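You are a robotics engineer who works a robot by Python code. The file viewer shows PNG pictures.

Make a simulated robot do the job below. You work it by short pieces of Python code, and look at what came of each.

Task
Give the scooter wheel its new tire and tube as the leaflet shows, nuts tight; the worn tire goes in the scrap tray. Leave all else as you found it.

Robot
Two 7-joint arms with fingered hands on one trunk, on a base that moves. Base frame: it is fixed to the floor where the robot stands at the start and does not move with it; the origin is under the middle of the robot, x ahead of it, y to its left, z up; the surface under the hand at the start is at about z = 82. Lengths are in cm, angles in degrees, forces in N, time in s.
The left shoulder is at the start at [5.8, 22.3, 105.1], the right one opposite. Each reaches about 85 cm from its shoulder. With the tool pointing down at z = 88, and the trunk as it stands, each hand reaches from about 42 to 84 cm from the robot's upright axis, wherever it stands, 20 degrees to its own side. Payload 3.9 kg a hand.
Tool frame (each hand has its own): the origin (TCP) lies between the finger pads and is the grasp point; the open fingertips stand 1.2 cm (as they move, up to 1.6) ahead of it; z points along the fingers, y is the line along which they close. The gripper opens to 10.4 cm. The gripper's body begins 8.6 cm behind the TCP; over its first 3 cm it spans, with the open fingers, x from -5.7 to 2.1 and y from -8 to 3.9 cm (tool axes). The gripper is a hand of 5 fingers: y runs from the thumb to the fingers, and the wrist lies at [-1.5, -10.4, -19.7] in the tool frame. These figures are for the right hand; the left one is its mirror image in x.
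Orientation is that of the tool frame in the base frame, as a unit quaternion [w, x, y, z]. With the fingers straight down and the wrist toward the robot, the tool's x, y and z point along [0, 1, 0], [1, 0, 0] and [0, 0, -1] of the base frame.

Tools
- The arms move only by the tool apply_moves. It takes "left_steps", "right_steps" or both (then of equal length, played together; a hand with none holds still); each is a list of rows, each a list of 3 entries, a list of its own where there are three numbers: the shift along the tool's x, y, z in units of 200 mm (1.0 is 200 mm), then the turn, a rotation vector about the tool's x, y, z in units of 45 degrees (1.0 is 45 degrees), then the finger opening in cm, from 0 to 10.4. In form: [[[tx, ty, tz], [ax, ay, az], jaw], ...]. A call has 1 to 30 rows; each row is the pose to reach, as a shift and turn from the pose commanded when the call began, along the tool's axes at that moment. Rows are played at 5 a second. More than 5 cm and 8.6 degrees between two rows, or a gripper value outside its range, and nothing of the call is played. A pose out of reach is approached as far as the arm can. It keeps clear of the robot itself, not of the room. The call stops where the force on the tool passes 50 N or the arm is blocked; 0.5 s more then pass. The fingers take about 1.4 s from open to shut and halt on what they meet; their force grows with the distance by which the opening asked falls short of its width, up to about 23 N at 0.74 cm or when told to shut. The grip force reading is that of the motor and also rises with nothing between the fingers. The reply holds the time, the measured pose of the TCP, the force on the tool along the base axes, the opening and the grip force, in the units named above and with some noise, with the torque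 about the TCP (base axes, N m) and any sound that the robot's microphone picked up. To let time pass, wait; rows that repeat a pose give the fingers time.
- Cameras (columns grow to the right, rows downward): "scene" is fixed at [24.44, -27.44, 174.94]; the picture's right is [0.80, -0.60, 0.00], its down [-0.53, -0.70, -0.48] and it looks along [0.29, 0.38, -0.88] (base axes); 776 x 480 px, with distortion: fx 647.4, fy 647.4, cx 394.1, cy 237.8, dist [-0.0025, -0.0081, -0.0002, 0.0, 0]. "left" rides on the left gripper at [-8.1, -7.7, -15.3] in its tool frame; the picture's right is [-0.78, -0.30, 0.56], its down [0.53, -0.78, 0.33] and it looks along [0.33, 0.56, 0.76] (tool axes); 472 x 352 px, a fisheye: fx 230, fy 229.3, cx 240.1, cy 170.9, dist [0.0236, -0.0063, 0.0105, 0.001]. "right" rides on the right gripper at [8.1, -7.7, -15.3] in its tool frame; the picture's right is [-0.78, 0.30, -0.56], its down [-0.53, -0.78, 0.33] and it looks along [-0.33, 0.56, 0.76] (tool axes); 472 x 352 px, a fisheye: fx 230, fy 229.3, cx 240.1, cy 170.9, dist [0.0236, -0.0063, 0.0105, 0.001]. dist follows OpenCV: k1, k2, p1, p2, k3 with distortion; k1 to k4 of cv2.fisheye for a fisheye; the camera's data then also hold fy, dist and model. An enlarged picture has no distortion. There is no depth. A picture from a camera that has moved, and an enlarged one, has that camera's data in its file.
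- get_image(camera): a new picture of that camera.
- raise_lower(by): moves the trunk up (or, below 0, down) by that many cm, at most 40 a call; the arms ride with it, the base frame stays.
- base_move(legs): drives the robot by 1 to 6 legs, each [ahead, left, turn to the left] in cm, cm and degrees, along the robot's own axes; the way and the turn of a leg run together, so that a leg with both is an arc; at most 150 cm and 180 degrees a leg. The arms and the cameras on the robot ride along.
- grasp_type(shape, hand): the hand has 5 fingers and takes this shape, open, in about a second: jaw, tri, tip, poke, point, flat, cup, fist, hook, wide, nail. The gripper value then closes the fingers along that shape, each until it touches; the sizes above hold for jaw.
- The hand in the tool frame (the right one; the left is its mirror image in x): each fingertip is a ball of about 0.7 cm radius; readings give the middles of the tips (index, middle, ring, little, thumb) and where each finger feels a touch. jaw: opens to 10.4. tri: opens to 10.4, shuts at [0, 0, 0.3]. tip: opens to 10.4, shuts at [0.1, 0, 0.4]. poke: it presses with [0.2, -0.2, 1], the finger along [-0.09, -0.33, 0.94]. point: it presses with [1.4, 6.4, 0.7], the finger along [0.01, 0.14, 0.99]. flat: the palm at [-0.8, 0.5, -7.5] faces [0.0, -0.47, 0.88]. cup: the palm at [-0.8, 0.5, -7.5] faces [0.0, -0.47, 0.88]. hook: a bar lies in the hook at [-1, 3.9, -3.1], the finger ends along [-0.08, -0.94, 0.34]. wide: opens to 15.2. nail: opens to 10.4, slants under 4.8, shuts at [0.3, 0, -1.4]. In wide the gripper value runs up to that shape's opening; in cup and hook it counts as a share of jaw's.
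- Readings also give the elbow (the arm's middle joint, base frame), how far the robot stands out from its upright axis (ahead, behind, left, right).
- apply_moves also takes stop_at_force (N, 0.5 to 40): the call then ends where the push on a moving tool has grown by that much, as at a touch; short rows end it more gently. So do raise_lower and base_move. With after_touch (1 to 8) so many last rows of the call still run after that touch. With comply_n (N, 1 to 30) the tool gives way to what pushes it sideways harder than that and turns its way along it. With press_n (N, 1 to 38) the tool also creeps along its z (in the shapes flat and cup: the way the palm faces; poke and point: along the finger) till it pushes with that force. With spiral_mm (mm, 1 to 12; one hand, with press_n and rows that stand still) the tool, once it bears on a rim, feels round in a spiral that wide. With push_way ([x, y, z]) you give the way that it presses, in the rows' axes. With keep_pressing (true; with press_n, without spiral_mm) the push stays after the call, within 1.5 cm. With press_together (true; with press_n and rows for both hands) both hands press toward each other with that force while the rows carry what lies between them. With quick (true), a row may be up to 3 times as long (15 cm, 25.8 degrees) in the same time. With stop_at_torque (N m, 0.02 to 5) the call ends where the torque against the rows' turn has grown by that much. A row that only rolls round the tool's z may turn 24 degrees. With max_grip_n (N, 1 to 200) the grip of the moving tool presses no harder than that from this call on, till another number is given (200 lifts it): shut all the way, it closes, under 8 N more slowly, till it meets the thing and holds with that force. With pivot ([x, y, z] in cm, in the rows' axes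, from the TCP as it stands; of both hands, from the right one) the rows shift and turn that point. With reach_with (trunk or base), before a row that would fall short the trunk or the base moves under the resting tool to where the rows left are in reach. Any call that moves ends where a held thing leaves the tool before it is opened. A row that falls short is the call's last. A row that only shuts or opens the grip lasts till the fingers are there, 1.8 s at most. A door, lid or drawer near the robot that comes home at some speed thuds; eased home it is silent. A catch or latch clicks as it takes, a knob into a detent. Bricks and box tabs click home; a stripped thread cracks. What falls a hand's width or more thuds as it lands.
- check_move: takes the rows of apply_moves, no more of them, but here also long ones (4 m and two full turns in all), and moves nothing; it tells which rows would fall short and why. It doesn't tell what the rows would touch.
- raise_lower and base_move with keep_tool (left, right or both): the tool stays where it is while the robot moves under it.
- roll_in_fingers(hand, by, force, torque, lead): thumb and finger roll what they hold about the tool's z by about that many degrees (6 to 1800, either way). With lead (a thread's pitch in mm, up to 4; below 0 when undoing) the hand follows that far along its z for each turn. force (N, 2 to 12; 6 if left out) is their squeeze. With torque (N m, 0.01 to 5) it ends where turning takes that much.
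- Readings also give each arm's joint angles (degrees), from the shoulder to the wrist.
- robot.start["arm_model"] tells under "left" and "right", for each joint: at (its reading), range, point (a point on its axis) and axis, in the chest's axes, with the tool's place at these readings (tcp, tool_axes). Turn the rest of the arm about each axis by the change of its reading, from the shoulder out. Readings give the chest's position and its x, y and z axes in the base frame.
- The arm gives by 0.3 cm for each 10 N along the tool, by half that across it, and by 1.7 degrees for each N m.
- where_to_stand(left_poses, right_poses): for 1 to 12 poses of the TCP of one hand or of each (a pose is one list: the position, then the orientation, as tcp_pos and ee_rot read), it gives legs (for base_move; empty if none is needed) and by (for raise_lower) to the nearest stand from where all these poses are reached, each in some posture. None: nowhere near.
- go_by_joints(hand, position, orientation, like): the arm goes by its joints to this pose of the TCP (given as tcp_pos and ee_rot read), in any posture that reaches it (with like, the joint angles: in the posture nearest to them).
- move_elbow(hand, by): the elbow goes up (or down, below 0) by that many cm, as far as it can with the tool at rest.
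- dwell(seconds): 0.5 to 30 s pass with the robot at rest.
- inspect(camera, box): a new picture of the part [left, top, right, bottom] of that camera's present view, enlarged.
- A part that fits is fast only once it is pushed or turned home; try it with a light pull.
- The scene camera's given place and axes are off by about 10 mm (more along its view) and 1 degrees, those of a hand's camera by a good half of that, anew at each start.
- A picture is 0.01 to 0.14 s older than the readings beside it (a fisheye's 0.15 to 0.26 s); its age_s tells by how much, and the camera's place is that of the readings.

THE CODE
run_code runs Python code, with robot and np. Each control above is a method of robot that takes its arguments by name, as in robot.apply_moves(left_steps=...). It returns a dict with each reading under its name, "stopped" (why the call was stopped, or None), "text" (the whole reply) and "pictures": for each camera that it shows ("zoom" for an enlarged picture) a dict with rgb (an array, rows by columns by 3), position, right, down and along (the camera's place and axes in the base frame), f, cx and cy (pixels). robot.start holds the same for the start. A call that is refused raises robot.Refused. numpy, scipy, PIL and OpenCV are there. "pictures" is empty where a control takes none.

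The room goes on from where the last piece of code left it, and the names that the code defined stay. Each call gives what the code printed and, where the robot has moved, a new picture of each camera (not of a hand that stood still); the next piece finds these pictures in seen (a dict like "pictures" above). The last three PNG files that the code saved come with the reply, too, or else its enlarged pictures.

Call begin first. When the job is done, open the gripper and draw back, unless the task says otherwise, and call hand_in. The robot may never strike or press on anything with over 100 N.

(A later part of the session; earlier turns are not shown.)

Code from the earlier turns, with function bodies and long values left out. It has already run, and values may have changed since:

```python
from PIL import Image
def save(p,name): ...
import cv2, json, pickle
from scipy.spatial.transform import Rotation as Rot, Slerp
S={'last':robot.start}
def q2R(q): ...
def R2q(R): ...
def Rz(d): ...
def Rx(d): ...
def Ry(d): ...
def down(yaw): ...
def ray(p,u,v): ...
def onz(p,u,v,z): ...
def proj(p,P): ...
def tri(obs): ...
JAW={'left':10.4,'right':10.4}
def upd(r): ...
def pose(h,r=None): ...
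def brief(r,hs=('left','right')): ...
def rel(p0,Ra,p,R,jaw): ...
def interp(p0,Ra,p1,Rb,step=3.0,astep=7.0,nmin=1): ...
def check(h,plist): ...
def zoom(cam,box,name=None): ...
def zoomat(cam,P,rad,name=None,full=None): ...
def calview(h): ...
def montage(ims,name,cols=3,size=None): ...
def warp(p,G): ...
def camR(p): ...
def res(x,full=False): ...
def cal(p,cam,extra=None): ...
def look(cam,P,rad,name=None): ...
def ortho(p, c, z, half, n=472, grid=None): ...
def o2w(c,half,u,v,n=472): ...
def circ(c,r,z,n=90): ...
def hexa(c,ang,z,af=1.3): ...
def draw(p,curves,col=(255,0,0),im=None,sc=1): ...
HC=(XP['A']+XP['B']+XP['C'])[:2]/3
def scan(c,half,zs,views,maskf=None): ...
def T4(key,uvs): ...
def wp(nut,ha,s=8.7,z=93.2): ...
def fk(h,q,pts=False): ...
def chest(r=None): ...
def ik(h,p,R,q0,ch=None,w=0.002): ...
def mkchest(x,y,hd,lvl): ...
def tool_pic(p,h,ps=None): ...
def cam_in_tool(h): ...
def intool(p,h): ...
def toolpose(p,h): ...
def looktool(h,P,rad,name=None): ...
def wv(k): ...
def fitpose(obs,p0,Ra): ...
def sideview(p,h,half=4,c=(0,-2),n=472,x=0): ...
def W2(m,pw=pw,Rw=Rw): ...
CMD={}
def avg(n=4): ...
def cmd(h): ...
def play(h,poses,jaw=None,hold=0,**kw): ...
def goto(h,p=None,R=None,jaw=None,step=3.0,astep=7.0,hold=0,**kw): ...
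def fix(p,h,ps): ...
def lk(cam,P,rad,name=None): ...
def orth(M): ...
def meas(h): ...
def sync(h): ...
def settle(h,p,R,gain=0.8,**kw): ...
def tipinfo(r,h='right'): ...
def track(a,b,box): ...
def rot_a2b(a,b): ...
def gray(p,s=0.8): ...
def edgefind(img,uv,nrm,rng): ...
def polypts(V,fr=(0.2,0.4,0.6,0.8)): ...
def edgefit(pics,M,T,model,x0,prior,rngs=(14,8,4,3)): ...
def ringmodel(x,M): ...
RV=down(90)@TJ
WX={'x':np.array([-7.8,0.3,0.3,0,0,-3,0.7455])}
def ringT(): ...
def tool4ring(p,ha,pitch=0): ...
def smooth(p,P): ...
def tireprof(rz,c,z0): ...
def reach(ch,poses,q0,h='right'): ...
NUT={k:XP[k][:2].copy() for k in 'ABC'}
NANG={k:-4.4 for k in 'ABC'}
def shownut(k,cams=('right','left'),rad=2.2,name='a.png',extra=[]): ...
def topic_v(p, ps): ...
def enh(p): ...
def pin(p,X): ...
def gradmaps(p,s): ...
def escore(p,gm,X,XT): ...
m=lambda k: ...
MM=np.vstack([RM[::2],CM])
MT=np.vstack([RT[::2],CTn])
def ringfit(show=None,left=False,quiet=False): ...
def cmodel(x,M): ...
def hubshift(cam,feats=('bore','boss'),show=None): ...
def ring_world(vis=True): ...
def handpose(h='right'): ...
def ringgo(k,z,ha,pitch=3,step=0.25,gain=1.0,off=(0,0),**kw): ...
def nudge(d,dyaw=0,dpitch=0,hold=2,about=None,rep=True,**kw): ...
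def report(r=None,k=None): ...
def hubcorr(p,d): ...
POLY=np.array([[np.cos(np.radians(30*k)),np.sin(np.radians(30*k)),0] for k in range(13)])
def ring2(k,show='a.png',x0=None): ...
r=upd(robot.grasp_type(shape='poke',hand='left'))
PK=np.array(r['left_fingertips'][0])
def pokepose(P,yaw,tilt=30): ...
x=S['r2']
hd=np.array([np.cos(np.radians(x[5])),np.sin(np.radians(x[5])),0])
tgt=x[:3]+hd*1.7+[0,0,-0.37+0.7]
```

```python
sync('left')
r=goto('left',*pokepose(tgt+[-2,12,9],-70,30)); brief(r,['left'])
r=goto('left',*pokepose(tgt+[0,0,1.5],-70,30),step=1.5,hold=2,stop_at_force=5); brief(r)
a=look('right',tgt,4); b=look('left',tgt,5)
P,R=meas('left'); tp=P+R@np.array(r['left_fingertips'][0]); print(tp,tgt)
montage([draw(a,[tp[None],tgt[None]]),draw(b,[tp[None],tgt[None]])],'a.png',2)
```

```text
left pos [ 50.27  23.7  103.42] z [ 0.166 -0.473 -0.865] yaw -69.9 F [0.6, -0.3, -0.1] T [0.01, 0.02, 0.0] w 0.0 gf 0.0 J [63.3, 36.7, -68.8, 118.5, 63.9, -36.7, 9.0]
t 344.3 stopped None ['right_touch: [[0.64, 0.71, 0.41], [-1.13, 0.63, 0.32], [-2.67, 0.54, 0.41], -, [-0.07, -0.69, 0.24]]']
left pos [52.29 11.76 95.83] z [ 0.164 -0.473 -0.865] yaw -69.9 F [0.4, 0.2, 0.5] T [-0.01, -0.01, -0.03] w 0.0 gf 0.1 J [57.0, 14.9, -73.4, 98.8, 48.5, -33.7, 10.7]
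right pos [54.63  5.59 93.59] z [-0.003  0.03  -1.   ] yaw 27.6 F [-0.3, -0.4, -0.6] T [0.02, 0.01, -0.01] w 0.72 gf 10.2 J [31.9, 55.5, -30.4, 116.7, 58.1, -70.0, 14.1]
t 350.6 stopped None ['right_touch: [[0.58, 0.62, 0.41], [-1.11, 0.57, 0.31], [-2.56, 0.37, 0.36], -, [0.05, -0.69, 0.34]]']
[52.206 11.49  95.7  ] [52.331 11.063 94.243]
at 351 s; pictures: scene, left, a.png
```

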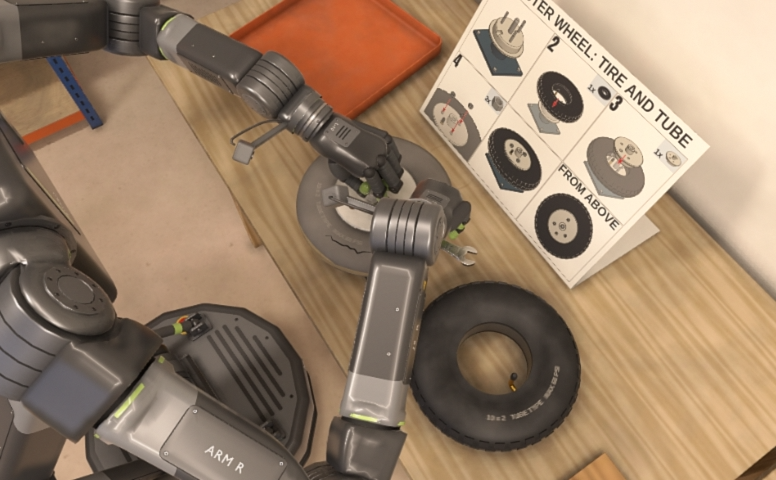

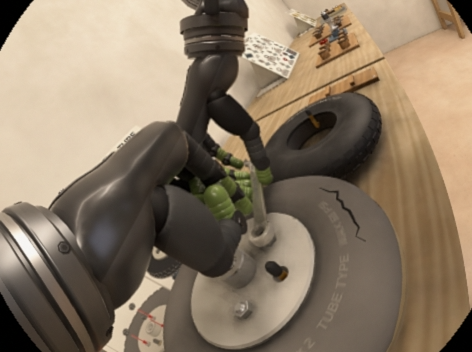

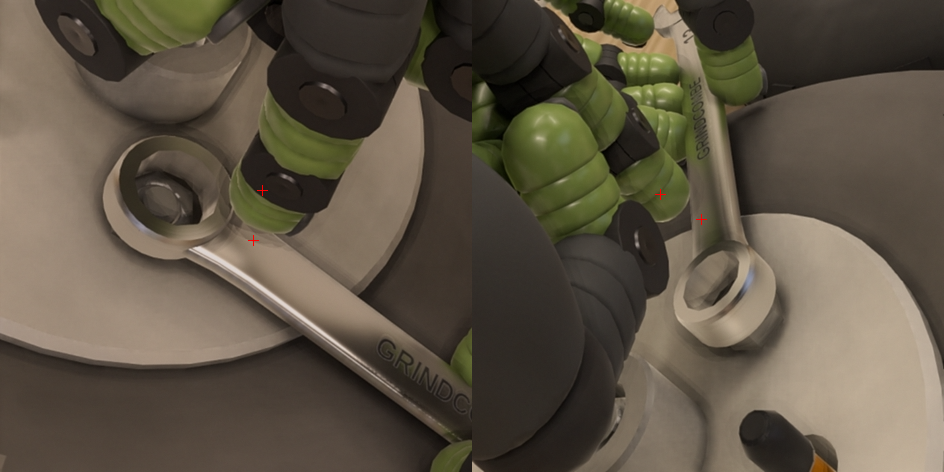

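```python
PK=np.array(r['left_fingertips'][0]); print(PK)
tg=tgt+hd*0.15
r=goto('left',*pokepose(tg+[0,0,0.4],-70,30),step=0.6,hold=1)
r=goto('left',*pokepose(tg+[0,0,-0.75],-70,30),step=0.12,hold=2,stop_at_force=3); brief(r)
ringfit(); print(ring_world(False))
montage([look('right',tgt,4),look('left',tgt,4),WX['im']],'a.png',3)
```

```text
[-0.17  0.03  0.27]
left pos [52.51 11.23 94.35] z [ 0.164 -0.473 -0.865] yaw -69.9 F [-0.5, 0.3, 2.0] T [0.0, -0.04, 0.0] w 0.0 gf 0.1 J [55.8, 14.0, -74.3, 96.5, 48.1, -31.8, 9.5]
right pos [54.62  5.59 93.57] z [-0.003  0.03  -1.   ] yaw 27.6 F [-1.0, 0.6, -1.7] T [0.02, 0.0, 0.0] w 0.72 gf 9.8 J [31.8, 55.5, -30.4, 116.7, 58.1, -70.0, 14.1]
t 353.4 stopped stopped in row 7 (left hand): the force on the tool changed by as much as was asked; the commanded pose now lies on the row's line, as far along as the tool got ['left_touch: [[-0.21, 0.04, 0.93], -, -, -, -]', 'right_touch: [[0.61, 0.75, 0.39], [-1.02, 0.46, 0.42], [-2.58, 0.37, 0.42], -, [0.02, -0.79, 0.36]]']
ring in hand [-7.592  0.462  1.199 -1.464  7.42  -3.311] err 0.61 score 0.72 shank mid at grip [-0.154  0.016 -0.377] 
(array([51.627, 12.577, 94.11 ]), -65.9, -2.3, -1.8)
at 353 s; pictures: scene, left, a.png
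```

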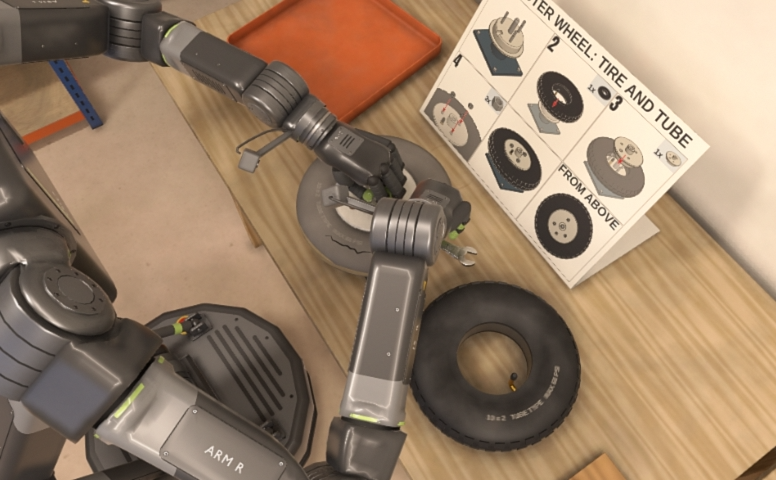

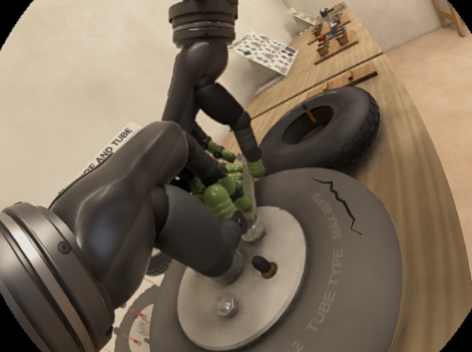

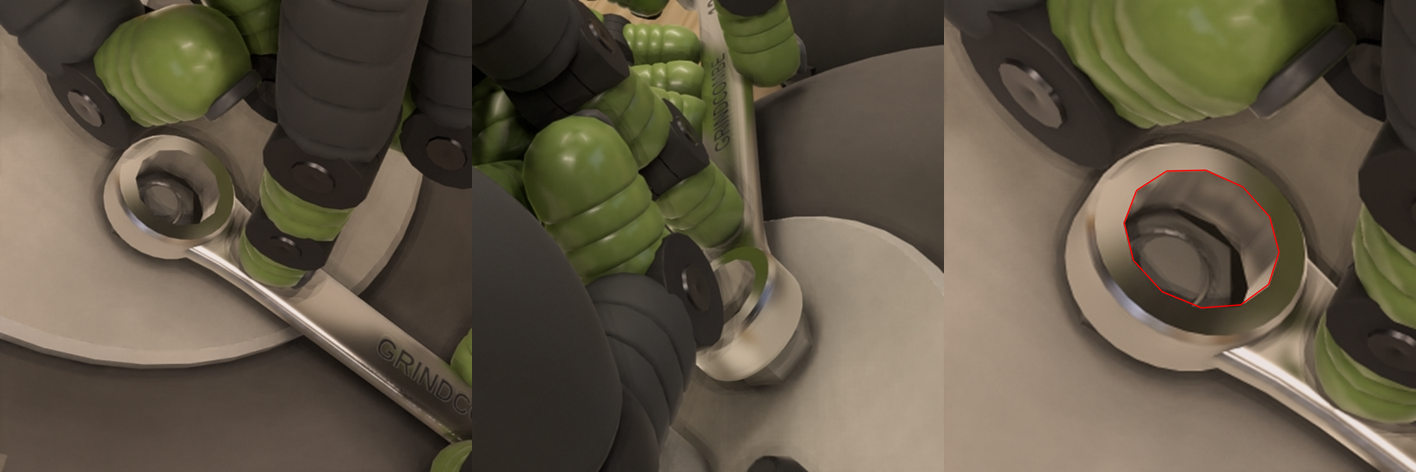

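```python
def ringplane(h=0.85,name=None,half=1.2):
    x=WX['x']; pic=looktool('right',RV.T@x[:3],1.6); v=fix(pic,'right',(np.zeros(3),RV))
    Rr=Rot.from_euler('xyz',x[3:6],degrees=True).as_matrix(); n=600; t=(np.arange(n)-(n-1)/2)*(2*half/n)
    Gm=np.stack([t[None,:]+0*t[:,None],-t[:,None]+0*t[None,:],np.full((n,n),-h)],-1)
    im=warp(enh(v),Gm@Rr.T+x[:3])[0]; s=n/(2*half)
    cv2.polylines(im,[np.round((n/2+POLY[:,:2]*[1,-1]*0.7455*s)).astype(np.int32)],True,(255,0,0),1)
    cv2.circle(im,(n//2,n//2),int(0.29*s),(0,255,0),1); cv2.drawMarker(im,(n//2,n//2),(0,255,0),cv2.MARKER_CROSS,20,1)
    if name: Image.fromarray(im).save(name)
    return im
_=ringplane(name='a.png')
```

```text
at 353 s; pictures: a.png
```

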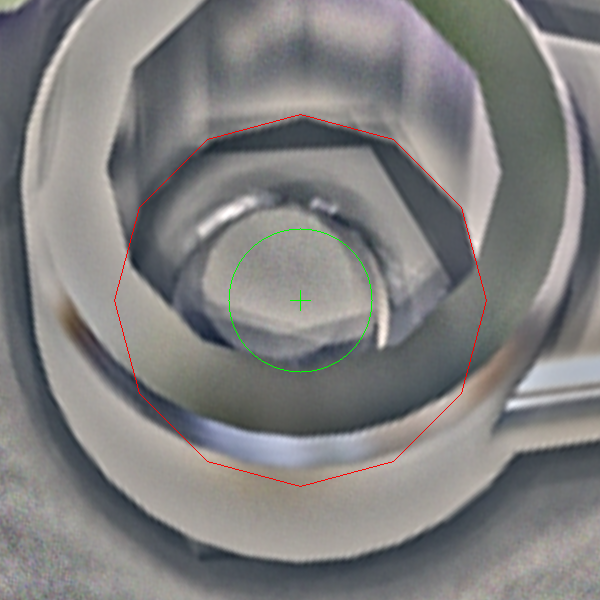

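```python
def play2(L,Rr,jl=None,jr=None,hold=0,**kw):
    if jl is not None: JAW['left']=jl
    if jr is not None: JAW['right']=jr
    L=list(L)+[L[-1]]*hold; Rr=list(Rr)+[Rr[-1]]*hold
    for i in range(0,len(L),30):
        a=cmd('left'); b=cmd('right')
        r=upd(robot.apply_moves(left_steps=[rel(*a,p,R,JAW['left']) for p,R in L[i:i+30]],right_steps=[rel(*b,p,R,JAW['right']) for p,R in Rr[i:i+30]],**kw))
        CMD['left']=L[i:i+30][-1]; CMD['right']=Rr[i:i+30][-1]
        if r['stopped'] or 'short' in r['text'] or 'press_n' in kw or 'comply_n' in kw: CMD['left']=CMD['right']=None
        if 'short' in r['text']: print('SHORT:',[l for l in r['text'].split('\n') if 'short' in l])
        if r['stopped']: break
    return r
def FF(r): print('FL',r['left_wrist_force'],'FR',r['right_wrist_force'],'TR',r['right_wrist_torque'],'wR',r['right_gripper_width'],'zL',r['left_tcp_pos'][2],'zR',r['right_tcp_pos'][2],r['stopped'] or '',[l for l in r['text'].split('\n') if 'sound' in l.lower() or 'heard' in l.lower()])
pl,Rl=sync('left'); pr0,Rr0=cmd('right'); lat=np.array([-hd[1],hd[0],0])
c0=-0.05*hd+0.02*lat
L=[];RR=[]
for i in range(16):
    a=i*np.pi/4; rad=0.03+0.005*i; d=c0+rad*(np.cos(a)*hd+np.sin(a)*lat)
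    L.append((pl+d+[0,0,-0.18],Rl)); RR.append((pr0+d,Rr0))
L.append((pl+c0+[0,0,-0.18],Rl)); RR.append((pr0+c0,Rr0))
r=play2(L,RR,hold=1); FF(r); print(r['right_touch'])
ringfit(); print(ring_world(False))
montage([look('left',tgt,3),ringplane()],'a.png',2)
```

```text
FL [0.4, -0.1, 0.5] FR [-0.8, 1.0, -1.1] TR [0.02, 0.01, 0.02] wR 0.71 zL 94.06 zR 93.61  []
[[0.56, 0.66, 0.44], [-1.02, 0.5, 0.34], [-2.86, 0.38, 0.2], None, [0.02, -0.68, 0.39]]
ring in hand [-7.675  0.285  0.857 -2.849  3.122 -3.842] err 0.57 score 0.63 shank mid at grip [-0.063 -0.256 -0.16 ] 
(array([51.395, 12.604, 93.794]), -66.3, 2.0, -3.1)
at 357 s; pictures: scene, a.png
```

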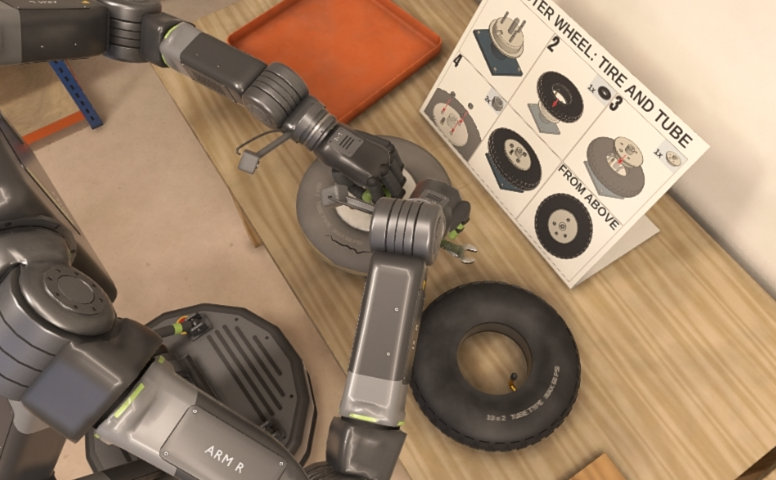

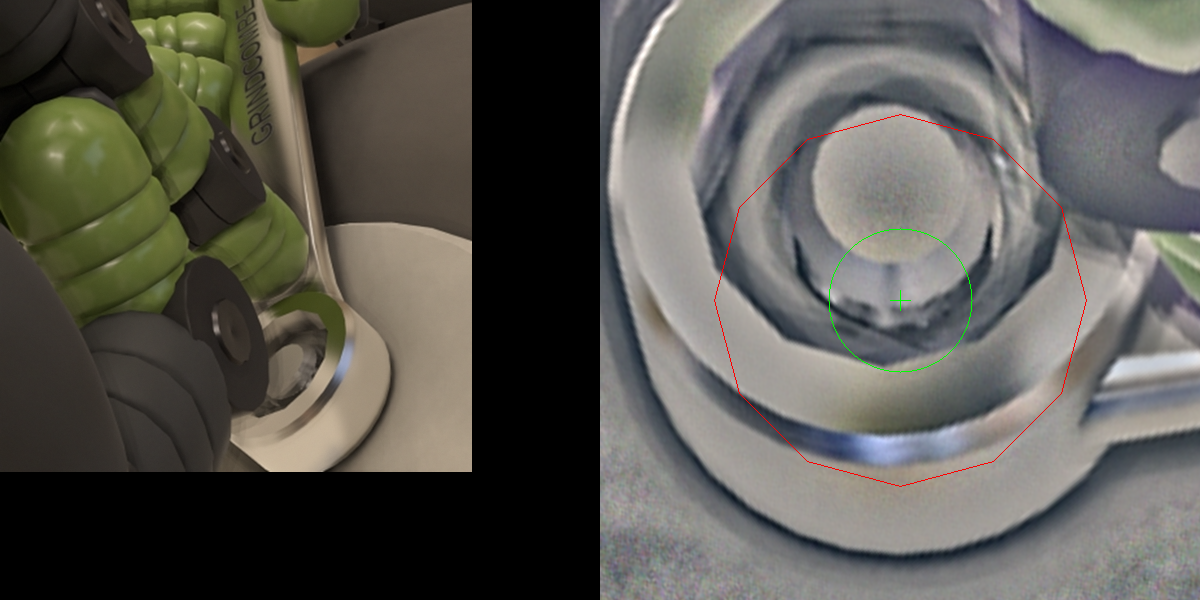

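```python
pl,Rl=cmd('left')
r=goto('left',pl+[0,1,2],Rl,step=1); r=goto('left',pl+[-3,10,5],Rl,step=2,hold=2); FF(r)
WX['x']=WX['x']+[0,0.15,-0.35,2,-1,1,0]
report(r); x=ring2('B')
montage([look('left',pose('right')[0],3.5),looktool('right',[1,0,0],4)],'b.png',2)
```

```text
FL [-0.2, 0.1, 0.0] FR [-0.2, 1.8, -1.0] TR [-0.01, -0.02, 0.01] wR 0.71 zL 99.13 zR 93.6  []
z 93.57 w 0.71 gf 9.7 F [-0.2, 1.8, -1.0] tipz [93.24 93.23 93.22] touchz [np.float64(93.14), np.float64(93.21), np.float64(93.2)] 
ring in hand [-7.678  0.483  0.514 -0.008  2.852 -3.482] err 0.53 score 0.79 shank mid at grip [-0.053  0.019 -0.468] 
  ring-nut B [-0.004  0.043] z 93.40 (-66.0, 2.3, -0.4)
  2-view ring-nut [-0.002  0.048] ztop 93.39 roll -0.7 pitch(up) 2.2 yaw -65.1 err 0.54
at 360 s; pictures: scene, left, a.png, b.png
```

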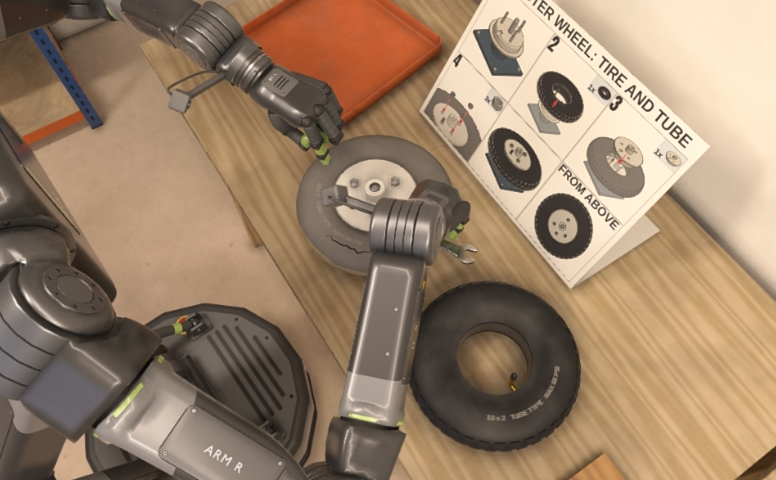

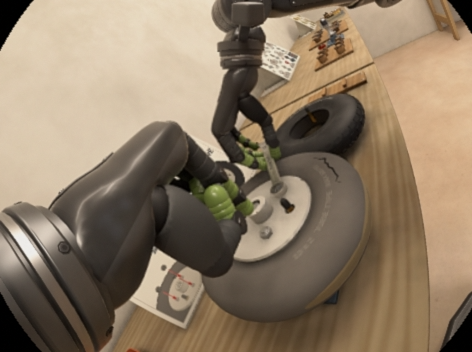

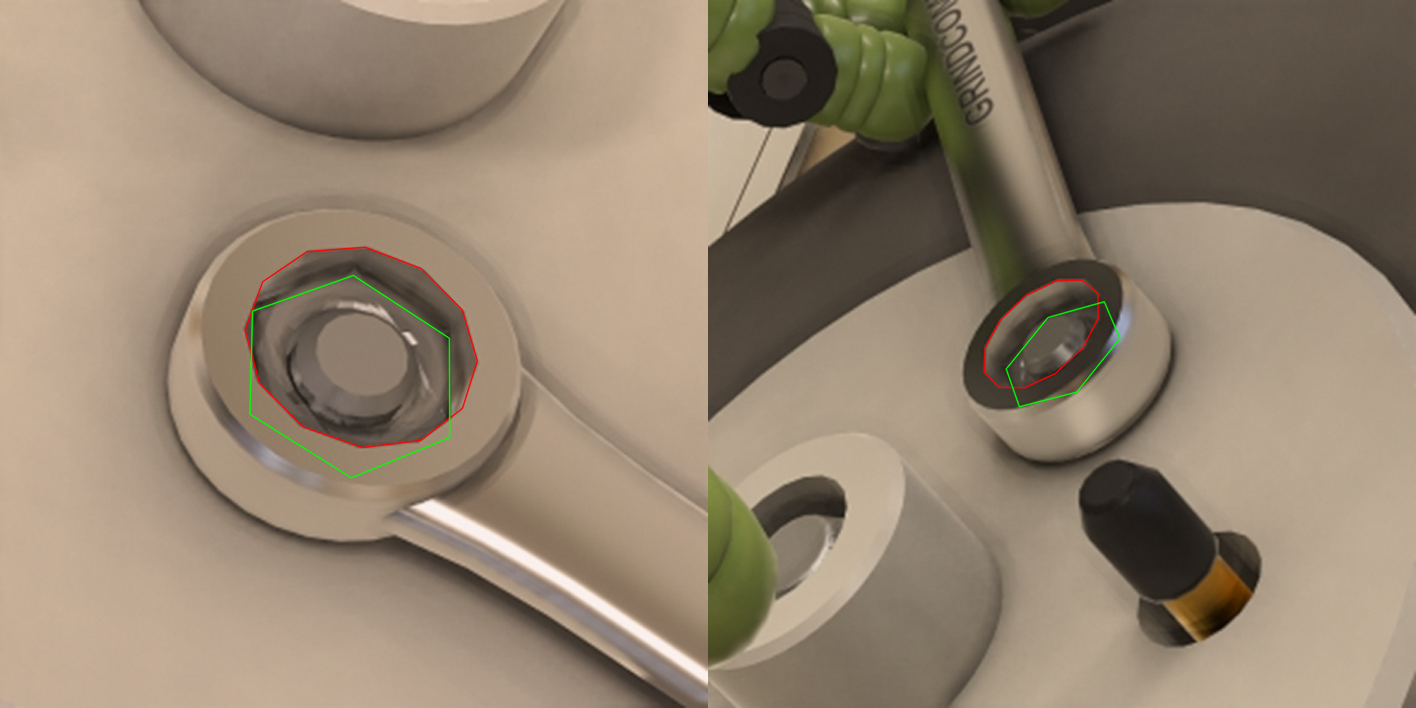

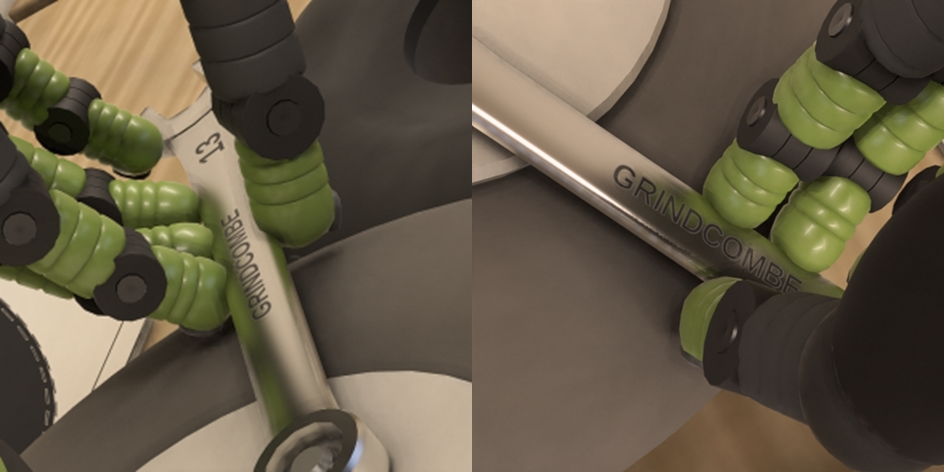

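```python
def swing(k,deg,astep=1.5,hold=2,dz=0,**kw):
    p,R=cmd('right'); c=np.r_[NUT[k]+S.get('woff',0),p[2]]; n=max(1,int(np.ceil(abs(deg)/astep)))
    ps=[(c+Rz(deg*(i+1)/n)@(p-c)+[0,0,dz*(i+1)/n],Rz(deg*(i+1)/n)@R) for i in range(n)]
    r=play('right',ps,hold=hold,**kw); P,Rm=pose('right')
    F=np.array(r['right_wrist_force']); T=np.array(r['right_wrist_torque']); tq=T[2]+np.cross(P-c,F)[2]
    print('swing %+.1f: handyaw %.1f Ftool'%(deg,np.degrees(np.arctan2(Rm[1,1],Rm[0,1]))),Rm.T@F,'torque about nut %.2f'%(T[2]+np.cross((P-c)/100,F)[2]),'w',r['right_gripper_width'],'gf',r['right_gripper_force'],r['stopped'] or '',[l for l in r['text'].split('\n') if 'sound' in l.lower() or 'heard' in l.lower()])
    print('    touch',r.get('right_touch'))
    return r
S['woff']=np.array([0.03,0.1])
for i in range(3):
    r=swing('B',4,stop_at_force=12); ringfit(quiet=True); print('    ',ring_world(),WX['x'][:6])
    if r['stopped'] or np.linalg.norm(r['right_wrist_force'])>11: break
montage([look('left',pose('right')[0],3.5),WX['im']],'b.png',2)
```

```text
swing +4.0: handyaw 31.4 Ftool [1.165 0.489 1.544] torque about nut 0.00 w 0.71 gf 9.9  []
    touch [[0.59, 0.68, 0.38], [-0.97, 0.51, 0.29], [-2.8, 0.4, 0.22], None, [-0.01, -0.75, 0.28]]
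     (array([51.542, 12.639, 93.459]), -60.5, 2.1, -0.3) [-7.696  0.442  0.546  0.159  2.831 -1.929]
swing +4.0: handyaw 35.6 Ftool [ 1.98  -0.054  0.753] torque about nut -0.00 w 0.71 gf 9.9  []
    touch [[0.59, 0.79, 0.34], [-0.98, 0.53, 0.3], [-2.81, 0.41, 0.18], None, [0.01, -0.67, 0.33]]
     (array([51.619, 12.703, 93.324]), -56.2, 1.9, -0.2) [-7.698  0.462  0.588  0.445  3.343 -1.807]
swing +4.0: handyaw 39.8 Ftool [0.616 0.271 1.624] torque about nut 0.04 w 0.71 gf 10.0  []
    touch [[0.64, 0.77, 0.39], [-1.04, 0.61, 0.32], [-2.8, 0.5, 0.24], None, [-0.01, -0.71, 0.26]]
     (array([51.589, 12.687, 93.349]), -50.3, 2.5, -0.4) [-7.703  0.432  0.465  0.372  2.414  0.023]
at 363 s; pictures: scene, right, b.png
```

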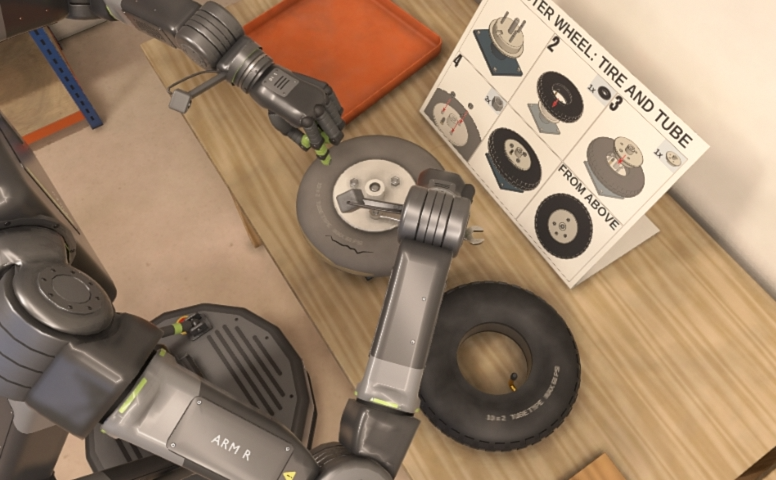

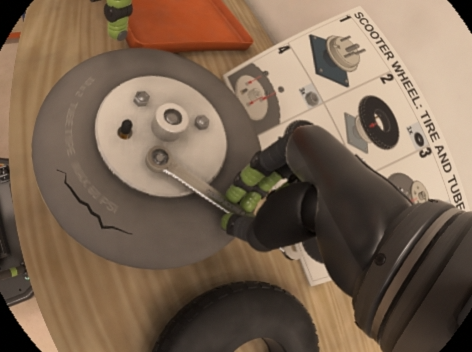

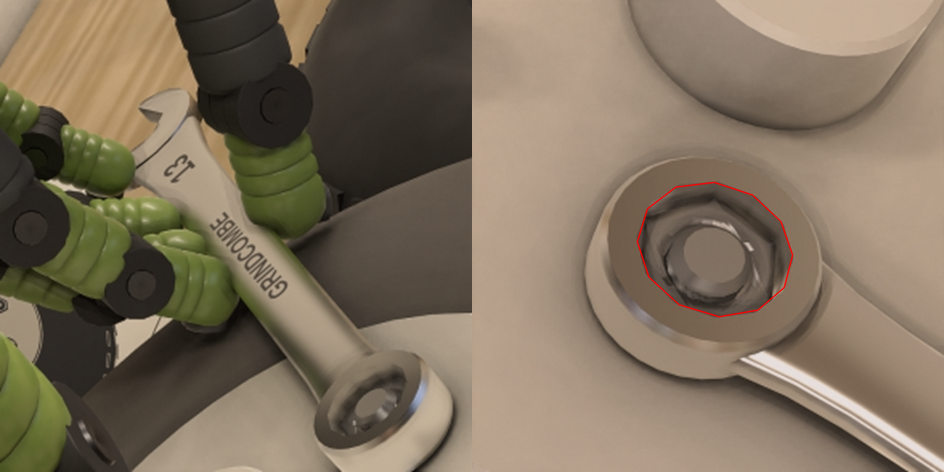

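```python
def nutview(k,cam='right',z=93.03,n=500,half=1.1,corr=True):
    d=np.zeros(3)
    if corr:
        d,s,_=hubshift(cam,('bore',))
        if s<0.4: d=np.zeros(3)
    p=hubcorr(look(cam,[*NUT[k],z],1.6),d); im=ortho(enh(p),NUT[k],z,half,n); s=n/(2*half)
    for a in range(0,360,10):
        t=np.radians(a); u=np.array([-np.sin(t),-np.cos(t)]); L=0.12 if a%60==0 else 0.05
        cv2.line(im,tuple((n/2+u*s*0.8).astype(int)),tuple((n/2+u*s*(0.8+L)).astype(int)),(255,0,0),1)
    return im
montage([nutview('B'),nutview('A'),ringplane(0.33)],'a.png')
```

```text
at 363 s; pictures: a.png
```

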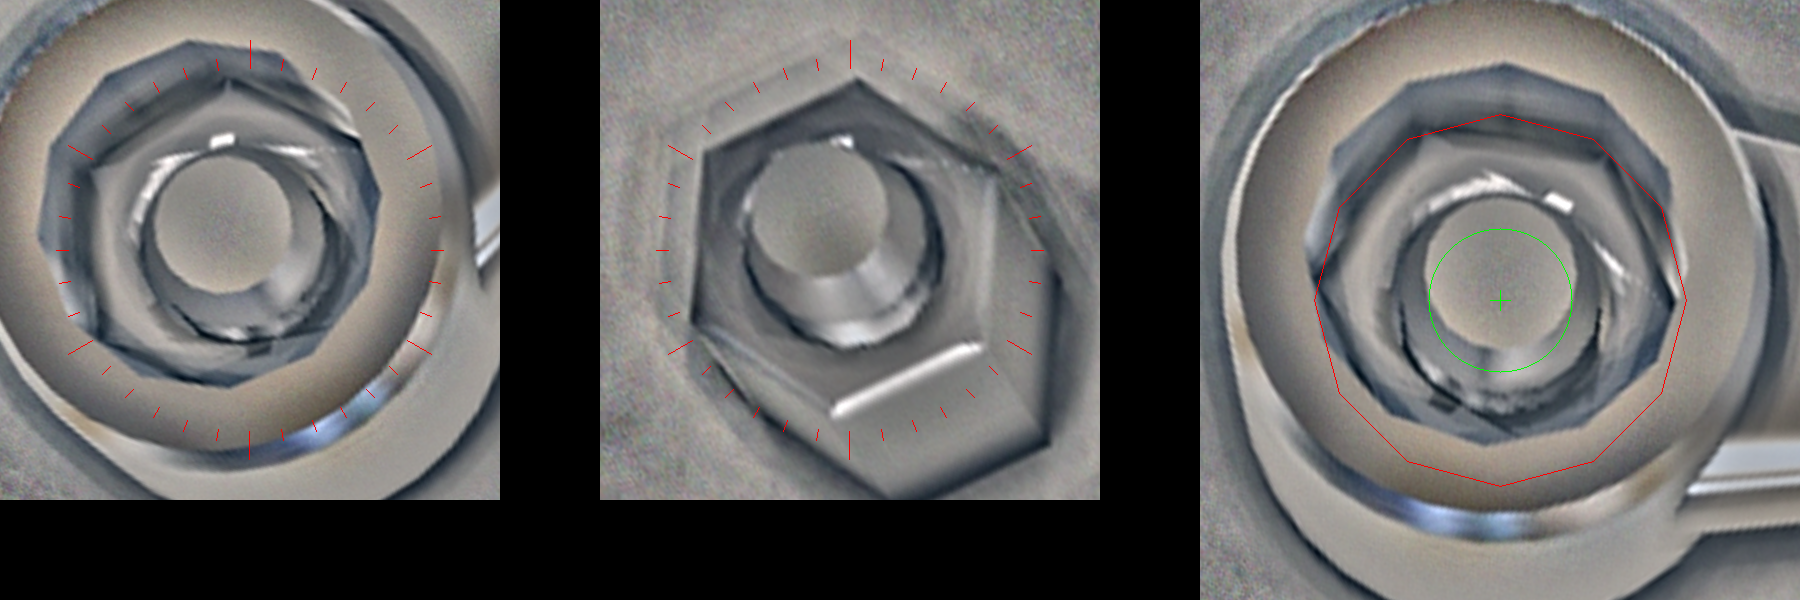

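```python
for i in range(3):
    r=swing('B',7,stop_at_force=8); ringfit(quiet=True); print('    ',ring_world(),WX['x'][:6])
    if r['stopped']: break
montage([nutview('B'),ringplane(0.33)],'a.png')
```

```text
swing +7.0: handyaw 46.7 Ftool [ 1.187 -0.759  1.325] torque about nut -0.04 w 0.69 gf 10.3  []
    touch [[0.65, 0.8, 0.42], [-1.01, 0.51, 0.31], [-2.76, 0.54, 0.2], None, [0.02, -0.74, 0.34]]
     (array([51.559, 12.652, 93.392]), -42.2, 1.3, -0.4) [-7.718  0.493  0.508  0.389  3.777  1.14 ]
swing +7.0: handyaw 53.5 Ftool [ 0.414 -0.795 -0.295] torque about nut -0.08 w 0.69 gf 10.3  []
    touch [[0.6, 0.68, 0.41], [-1.06, 0.48, 0.26], [-2.75, 0.53, 0.23], None, [0.01, -0.89, 0.5]]
     (array([51.554, 12.657, 93.413]), -34.1, 1.5, -0.7) [-7.717  0.44   0.48   0.292  3.464  2.424]
swing +7.0: handyaw 60.3 Ftool [ 1.106 -0.942 -1.277] torque about nut -0.07 w 0.69 gf 10.2  []
    touch [[0.68, 0.73, 0.4], [-0.96, 0.44, 0.35], [-2.69, 0.51, 0.19], None, [0.04, -0.94, 0.49]]
     (array([51.594, 12.704, 93.339]), -27.5, 1.7, -0.8) [-7.714  0.452  0.47   0.263  3.351  2.097]
at 368 s; pictures: scene, right, a.png
```

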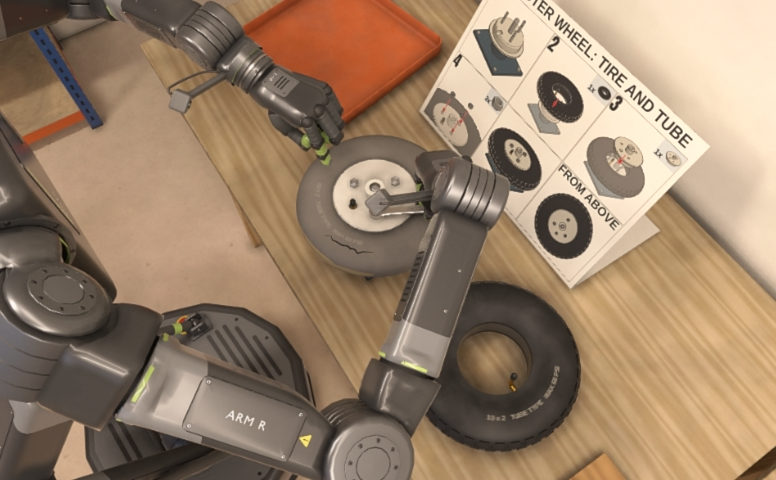

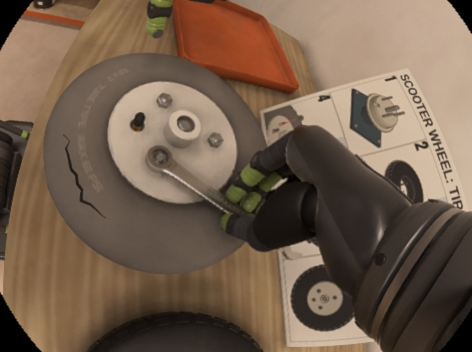

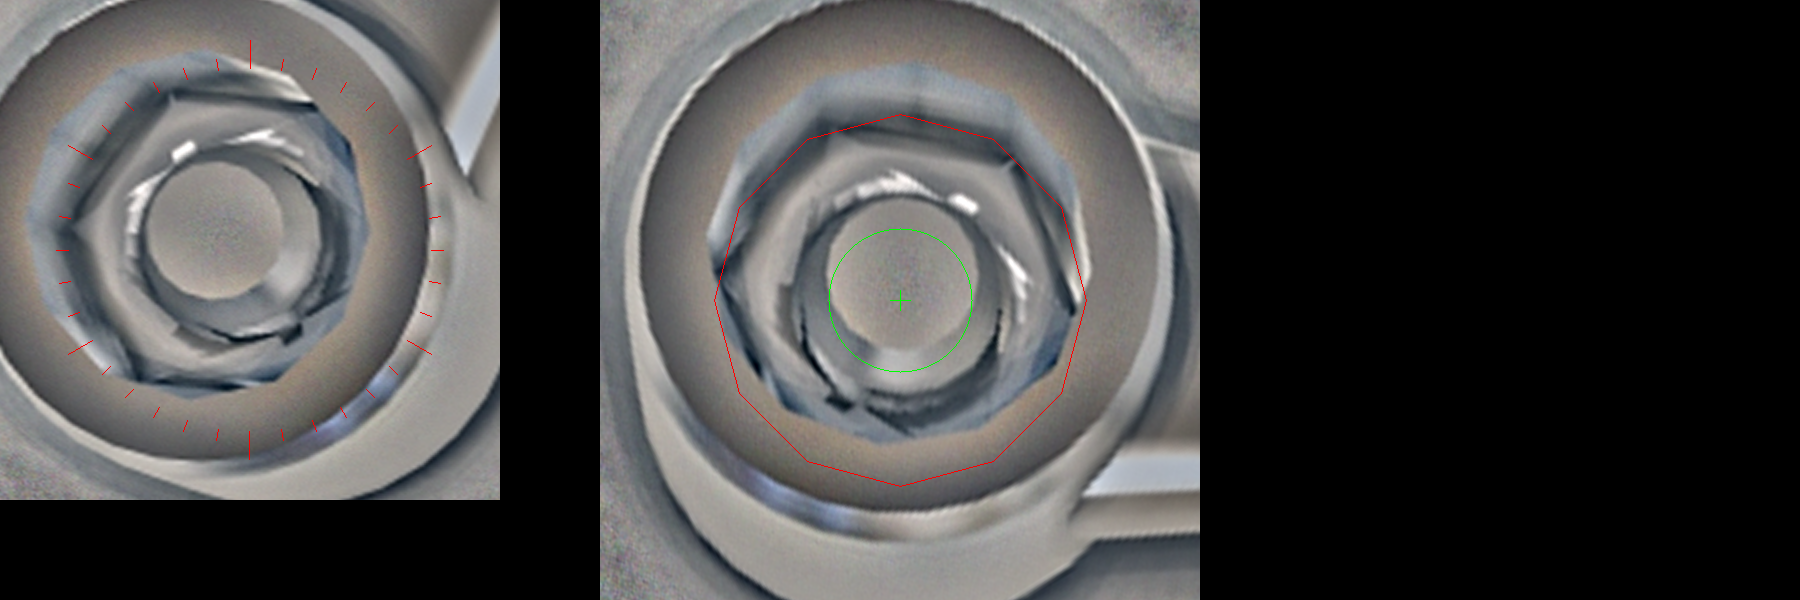

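```python
NANG['B']=24
r=swing('B',-7,dz=0.15)
for dz in (0.4,0.5,0.6):
    r=nudge([0,0,dz],stop_at_force=4)
montage([look('left',pose('right')[0],3.5),WX['im']],'b.png',2)
```

```text
swing -7.0: handyaw 53.6 Ftool [2.397 0.221 0.073] torque about nut 0.04 w 0.69 gf 10.0  []
    touch [[0.52, 0.67, 0.41], [-1.03, 0.53, 0.3], [-2.76, 0.42, 0.19], None, [0.06, -0.68, 0.39]]
z 94.09 w 0.69 gf 9.5 F [-0.2, 1.7, -0.6] tipz [93.75 93.63 93.74] touchz [np.float64(93.59), np.float64(93.73), np.float64(93.77)] 
ring in hand [-7.745  0.452  0.264 -1.305  1.894  2.351] err 0.30 score 0.73 shank mid at grip [-0.03   0.755 -0.591] 
  ring-nut B [-0.039  0.031] z 93.67 (-34.1, 3.1, -2.4)
z 94.51 w 0.69 gf 10.1 F [-2.9, 2.0, -0.9] tipz [94.17 94.05 94.16] touchz [np.float64(94.08), np.float64(94.17), np.float64(94.16)] 
ring in hand [-7.779  0.492 -0.231 -2.591 -1.105  2.397] err 0.24 score 0.78 shank mid at grip [ 0.004  0.791 -0.68 ] 
  ring-nut B [-0.005  0.139] z 93.59 (-33.9, 6.1, -3.6)
z 95.25 w 0.00 gf 6.0 F [0.3, -0.3, -0.3] tipz [94.83 94.89 94.98] touchz [None, None, None] stopped in row 4 (right hand): the held thing left the tool; the commanded pose is now the measured one
ring in hand [ -7.16   -0.06   -0.581 -10.034  -0.706 -13.239] err 0.84 score 0.29 shank mid at grip [-0.208 -1.803 -1.083] BAD FIT
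  ring-nut B [0.099 0.03 ] z 94.32 (-34.0, 6.1, -3.7)
at 374 s; pictures: scene, right, b.png
```

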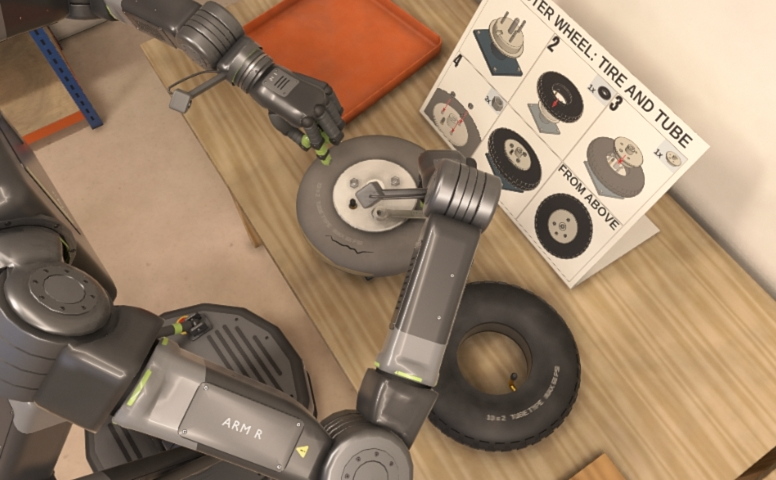

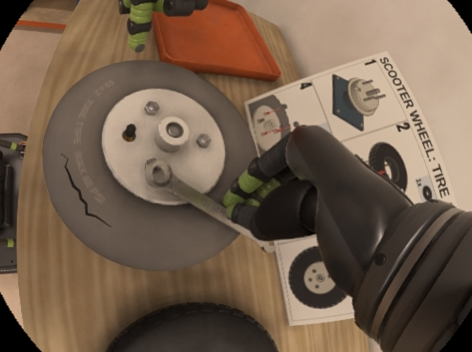

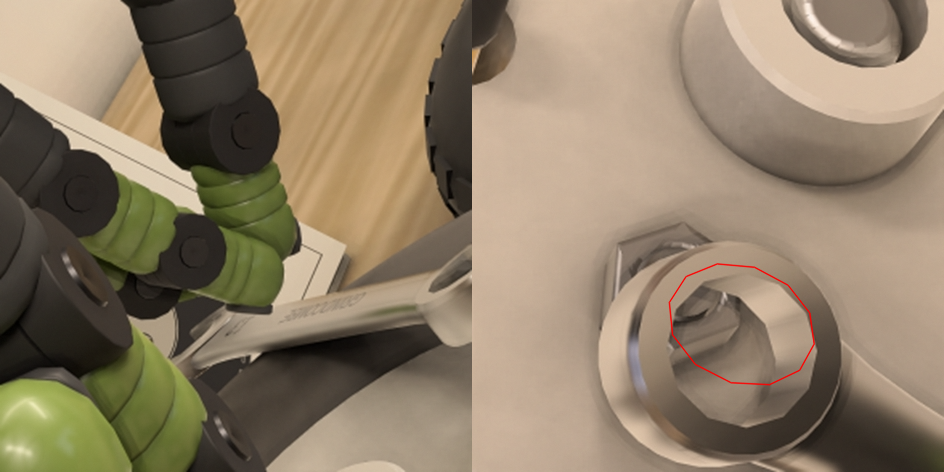

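```python
r=upd(robot.dwell(seconds=1)); FF(r)
a=look('right',[57,8.5,92.8],8); b=look('left',[57,8.5,92.8],8); a2=look('right',[51.9,12,94.2],2.2); b2=look('left',[51.9,12,94.2],2.5)
montage([cv2.resize(p['rgb'],None,fx=1.5,fy=1.5) for p in (a,b,enh(a2),enh(b2))],'a.png',2)
```

```text
FL [0.2, 0.2, -0.2] FR [0.3, -0.9, -0.1] TR [0.02, 0.02, 0.0] wR 0.0 zL 99.1 zR 95.28  []
at 375 s; pictures: scene, a.png
```

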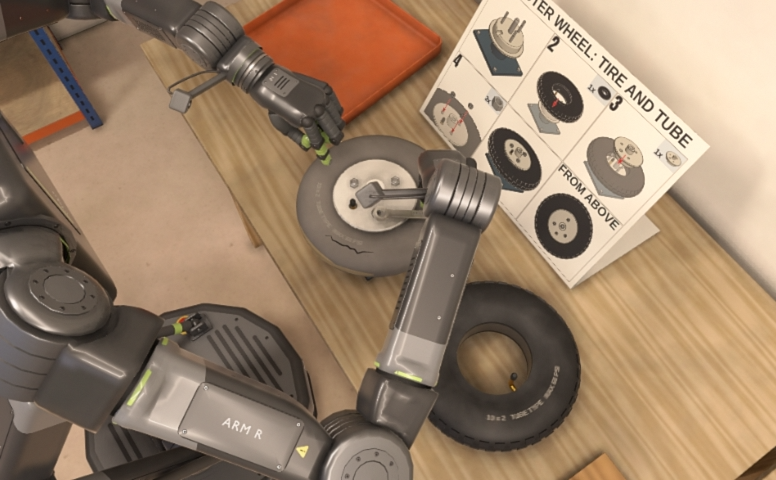

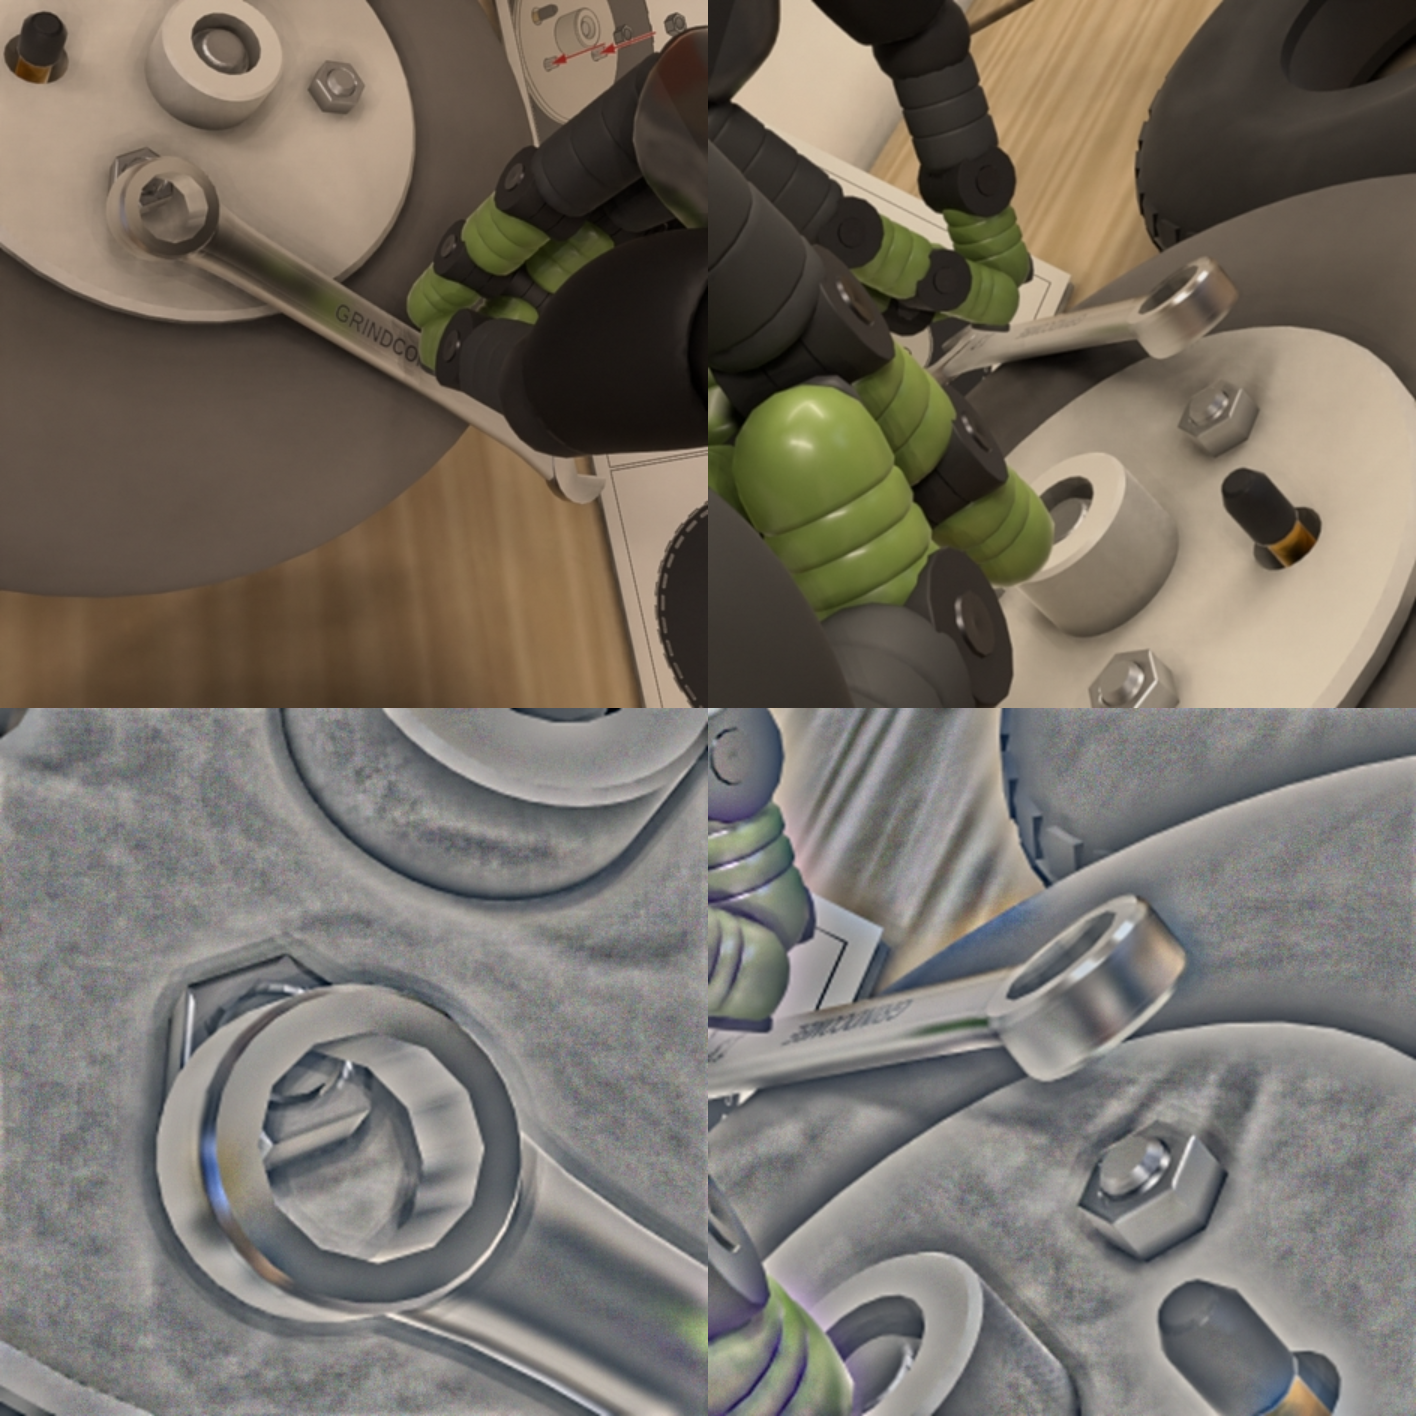

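```python
d_r=hubshift('right',('bore',)); print(d_r[:2])
a2c=hubcorr(a2,d_r[0]); ac=hubcorr(a,d_r[0])
X,e=tri([(a2c,373/1.5,(1146-708)/1.5),(b2,(1064-708)/1.5,(954-708)/1.5)]); print(X,e)
G1,e=tri([(ac,338/1.5,312/1.5),(b2,(911-708)/1.5,(1006-708)/1.5)]); print(G1,e)
v=G1+[0,0,0.37]-X; print('yaw',np.degrees(np.arctan2(v[1],v[0])),'pitch',np.degrees(np.arcsin(v[2]/np.linalg.norm(v))),np.linalg.norm(v))
x0=np.r_[X,-5,-np.degrees(np.arcsin(v[2]/np.linalg.norm(v))),np.degrees(np.arctan2(v[1],v[0])),0.7455]
x,e=edgefit([enh(a2c),enh(b2)],MM,MT,ringmodel,x0,lambda y:np.array([(y[6]-0.7455)/0.0005,(y[5]-x0[5])/0.3,(y[4]-x0[4])/1]),rngs=(8,5,3,2)); print(x,e)
Rw=Rot.from_euler('xyz',x[3:6],degrees=True).as_matrix()
for s in (0,2,4,6,8,10,12,14,16): P=x[:3]+Rw@[s,0,-0.6]; print(s,P,'r=%.1f'%np.linalg.norm(P[:2]-HC))
ln=np.array([x[:3]+Rw@[s,0,-0.37] for s in (1,15.3)])
montage([draw(a2c,[ringmodel(x,POLY)]),draw(b2,[ringmodel(x,POLY)]),draw(ac,[ln]),draw(b,[ln])],'a.png',4)
WP=(x[:3].copy(),Rw.copy())
```

```text
(array([ 0.068, -0.053,  0.   ]), np.float64(0.7970048741839507))
[51.509 11.205 94.94 ] [0.02, 0.02]
[55.454  8.803 93.514] [0.04, 0.04]
yaw -31.334956848305147 pitch -12.890341938523946 4.737604959396267
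[ 51.534  11.213  94.949   7.841  14.292 -31.15    0.746] 0.3302018671250804
0 [51.451 11.359 94.373] r=4.8
2 [53.109 10.356 93.879] r=5.3
4 [54.768  9.354 93.385] r=6.4
6 [56.427  8.351 92.892] r=7.8
8 [58.085  7.348 92.398] r=9.4
10 [59.744  6.346 91.904] r=11.1
12 [61.403  5.343 91.411] r=12.9
14 [63.061  4.341 90.917] r=14.7
16 [64.72   3.338 90.423] r=16.6
at 375 s; pictures: a.png
```

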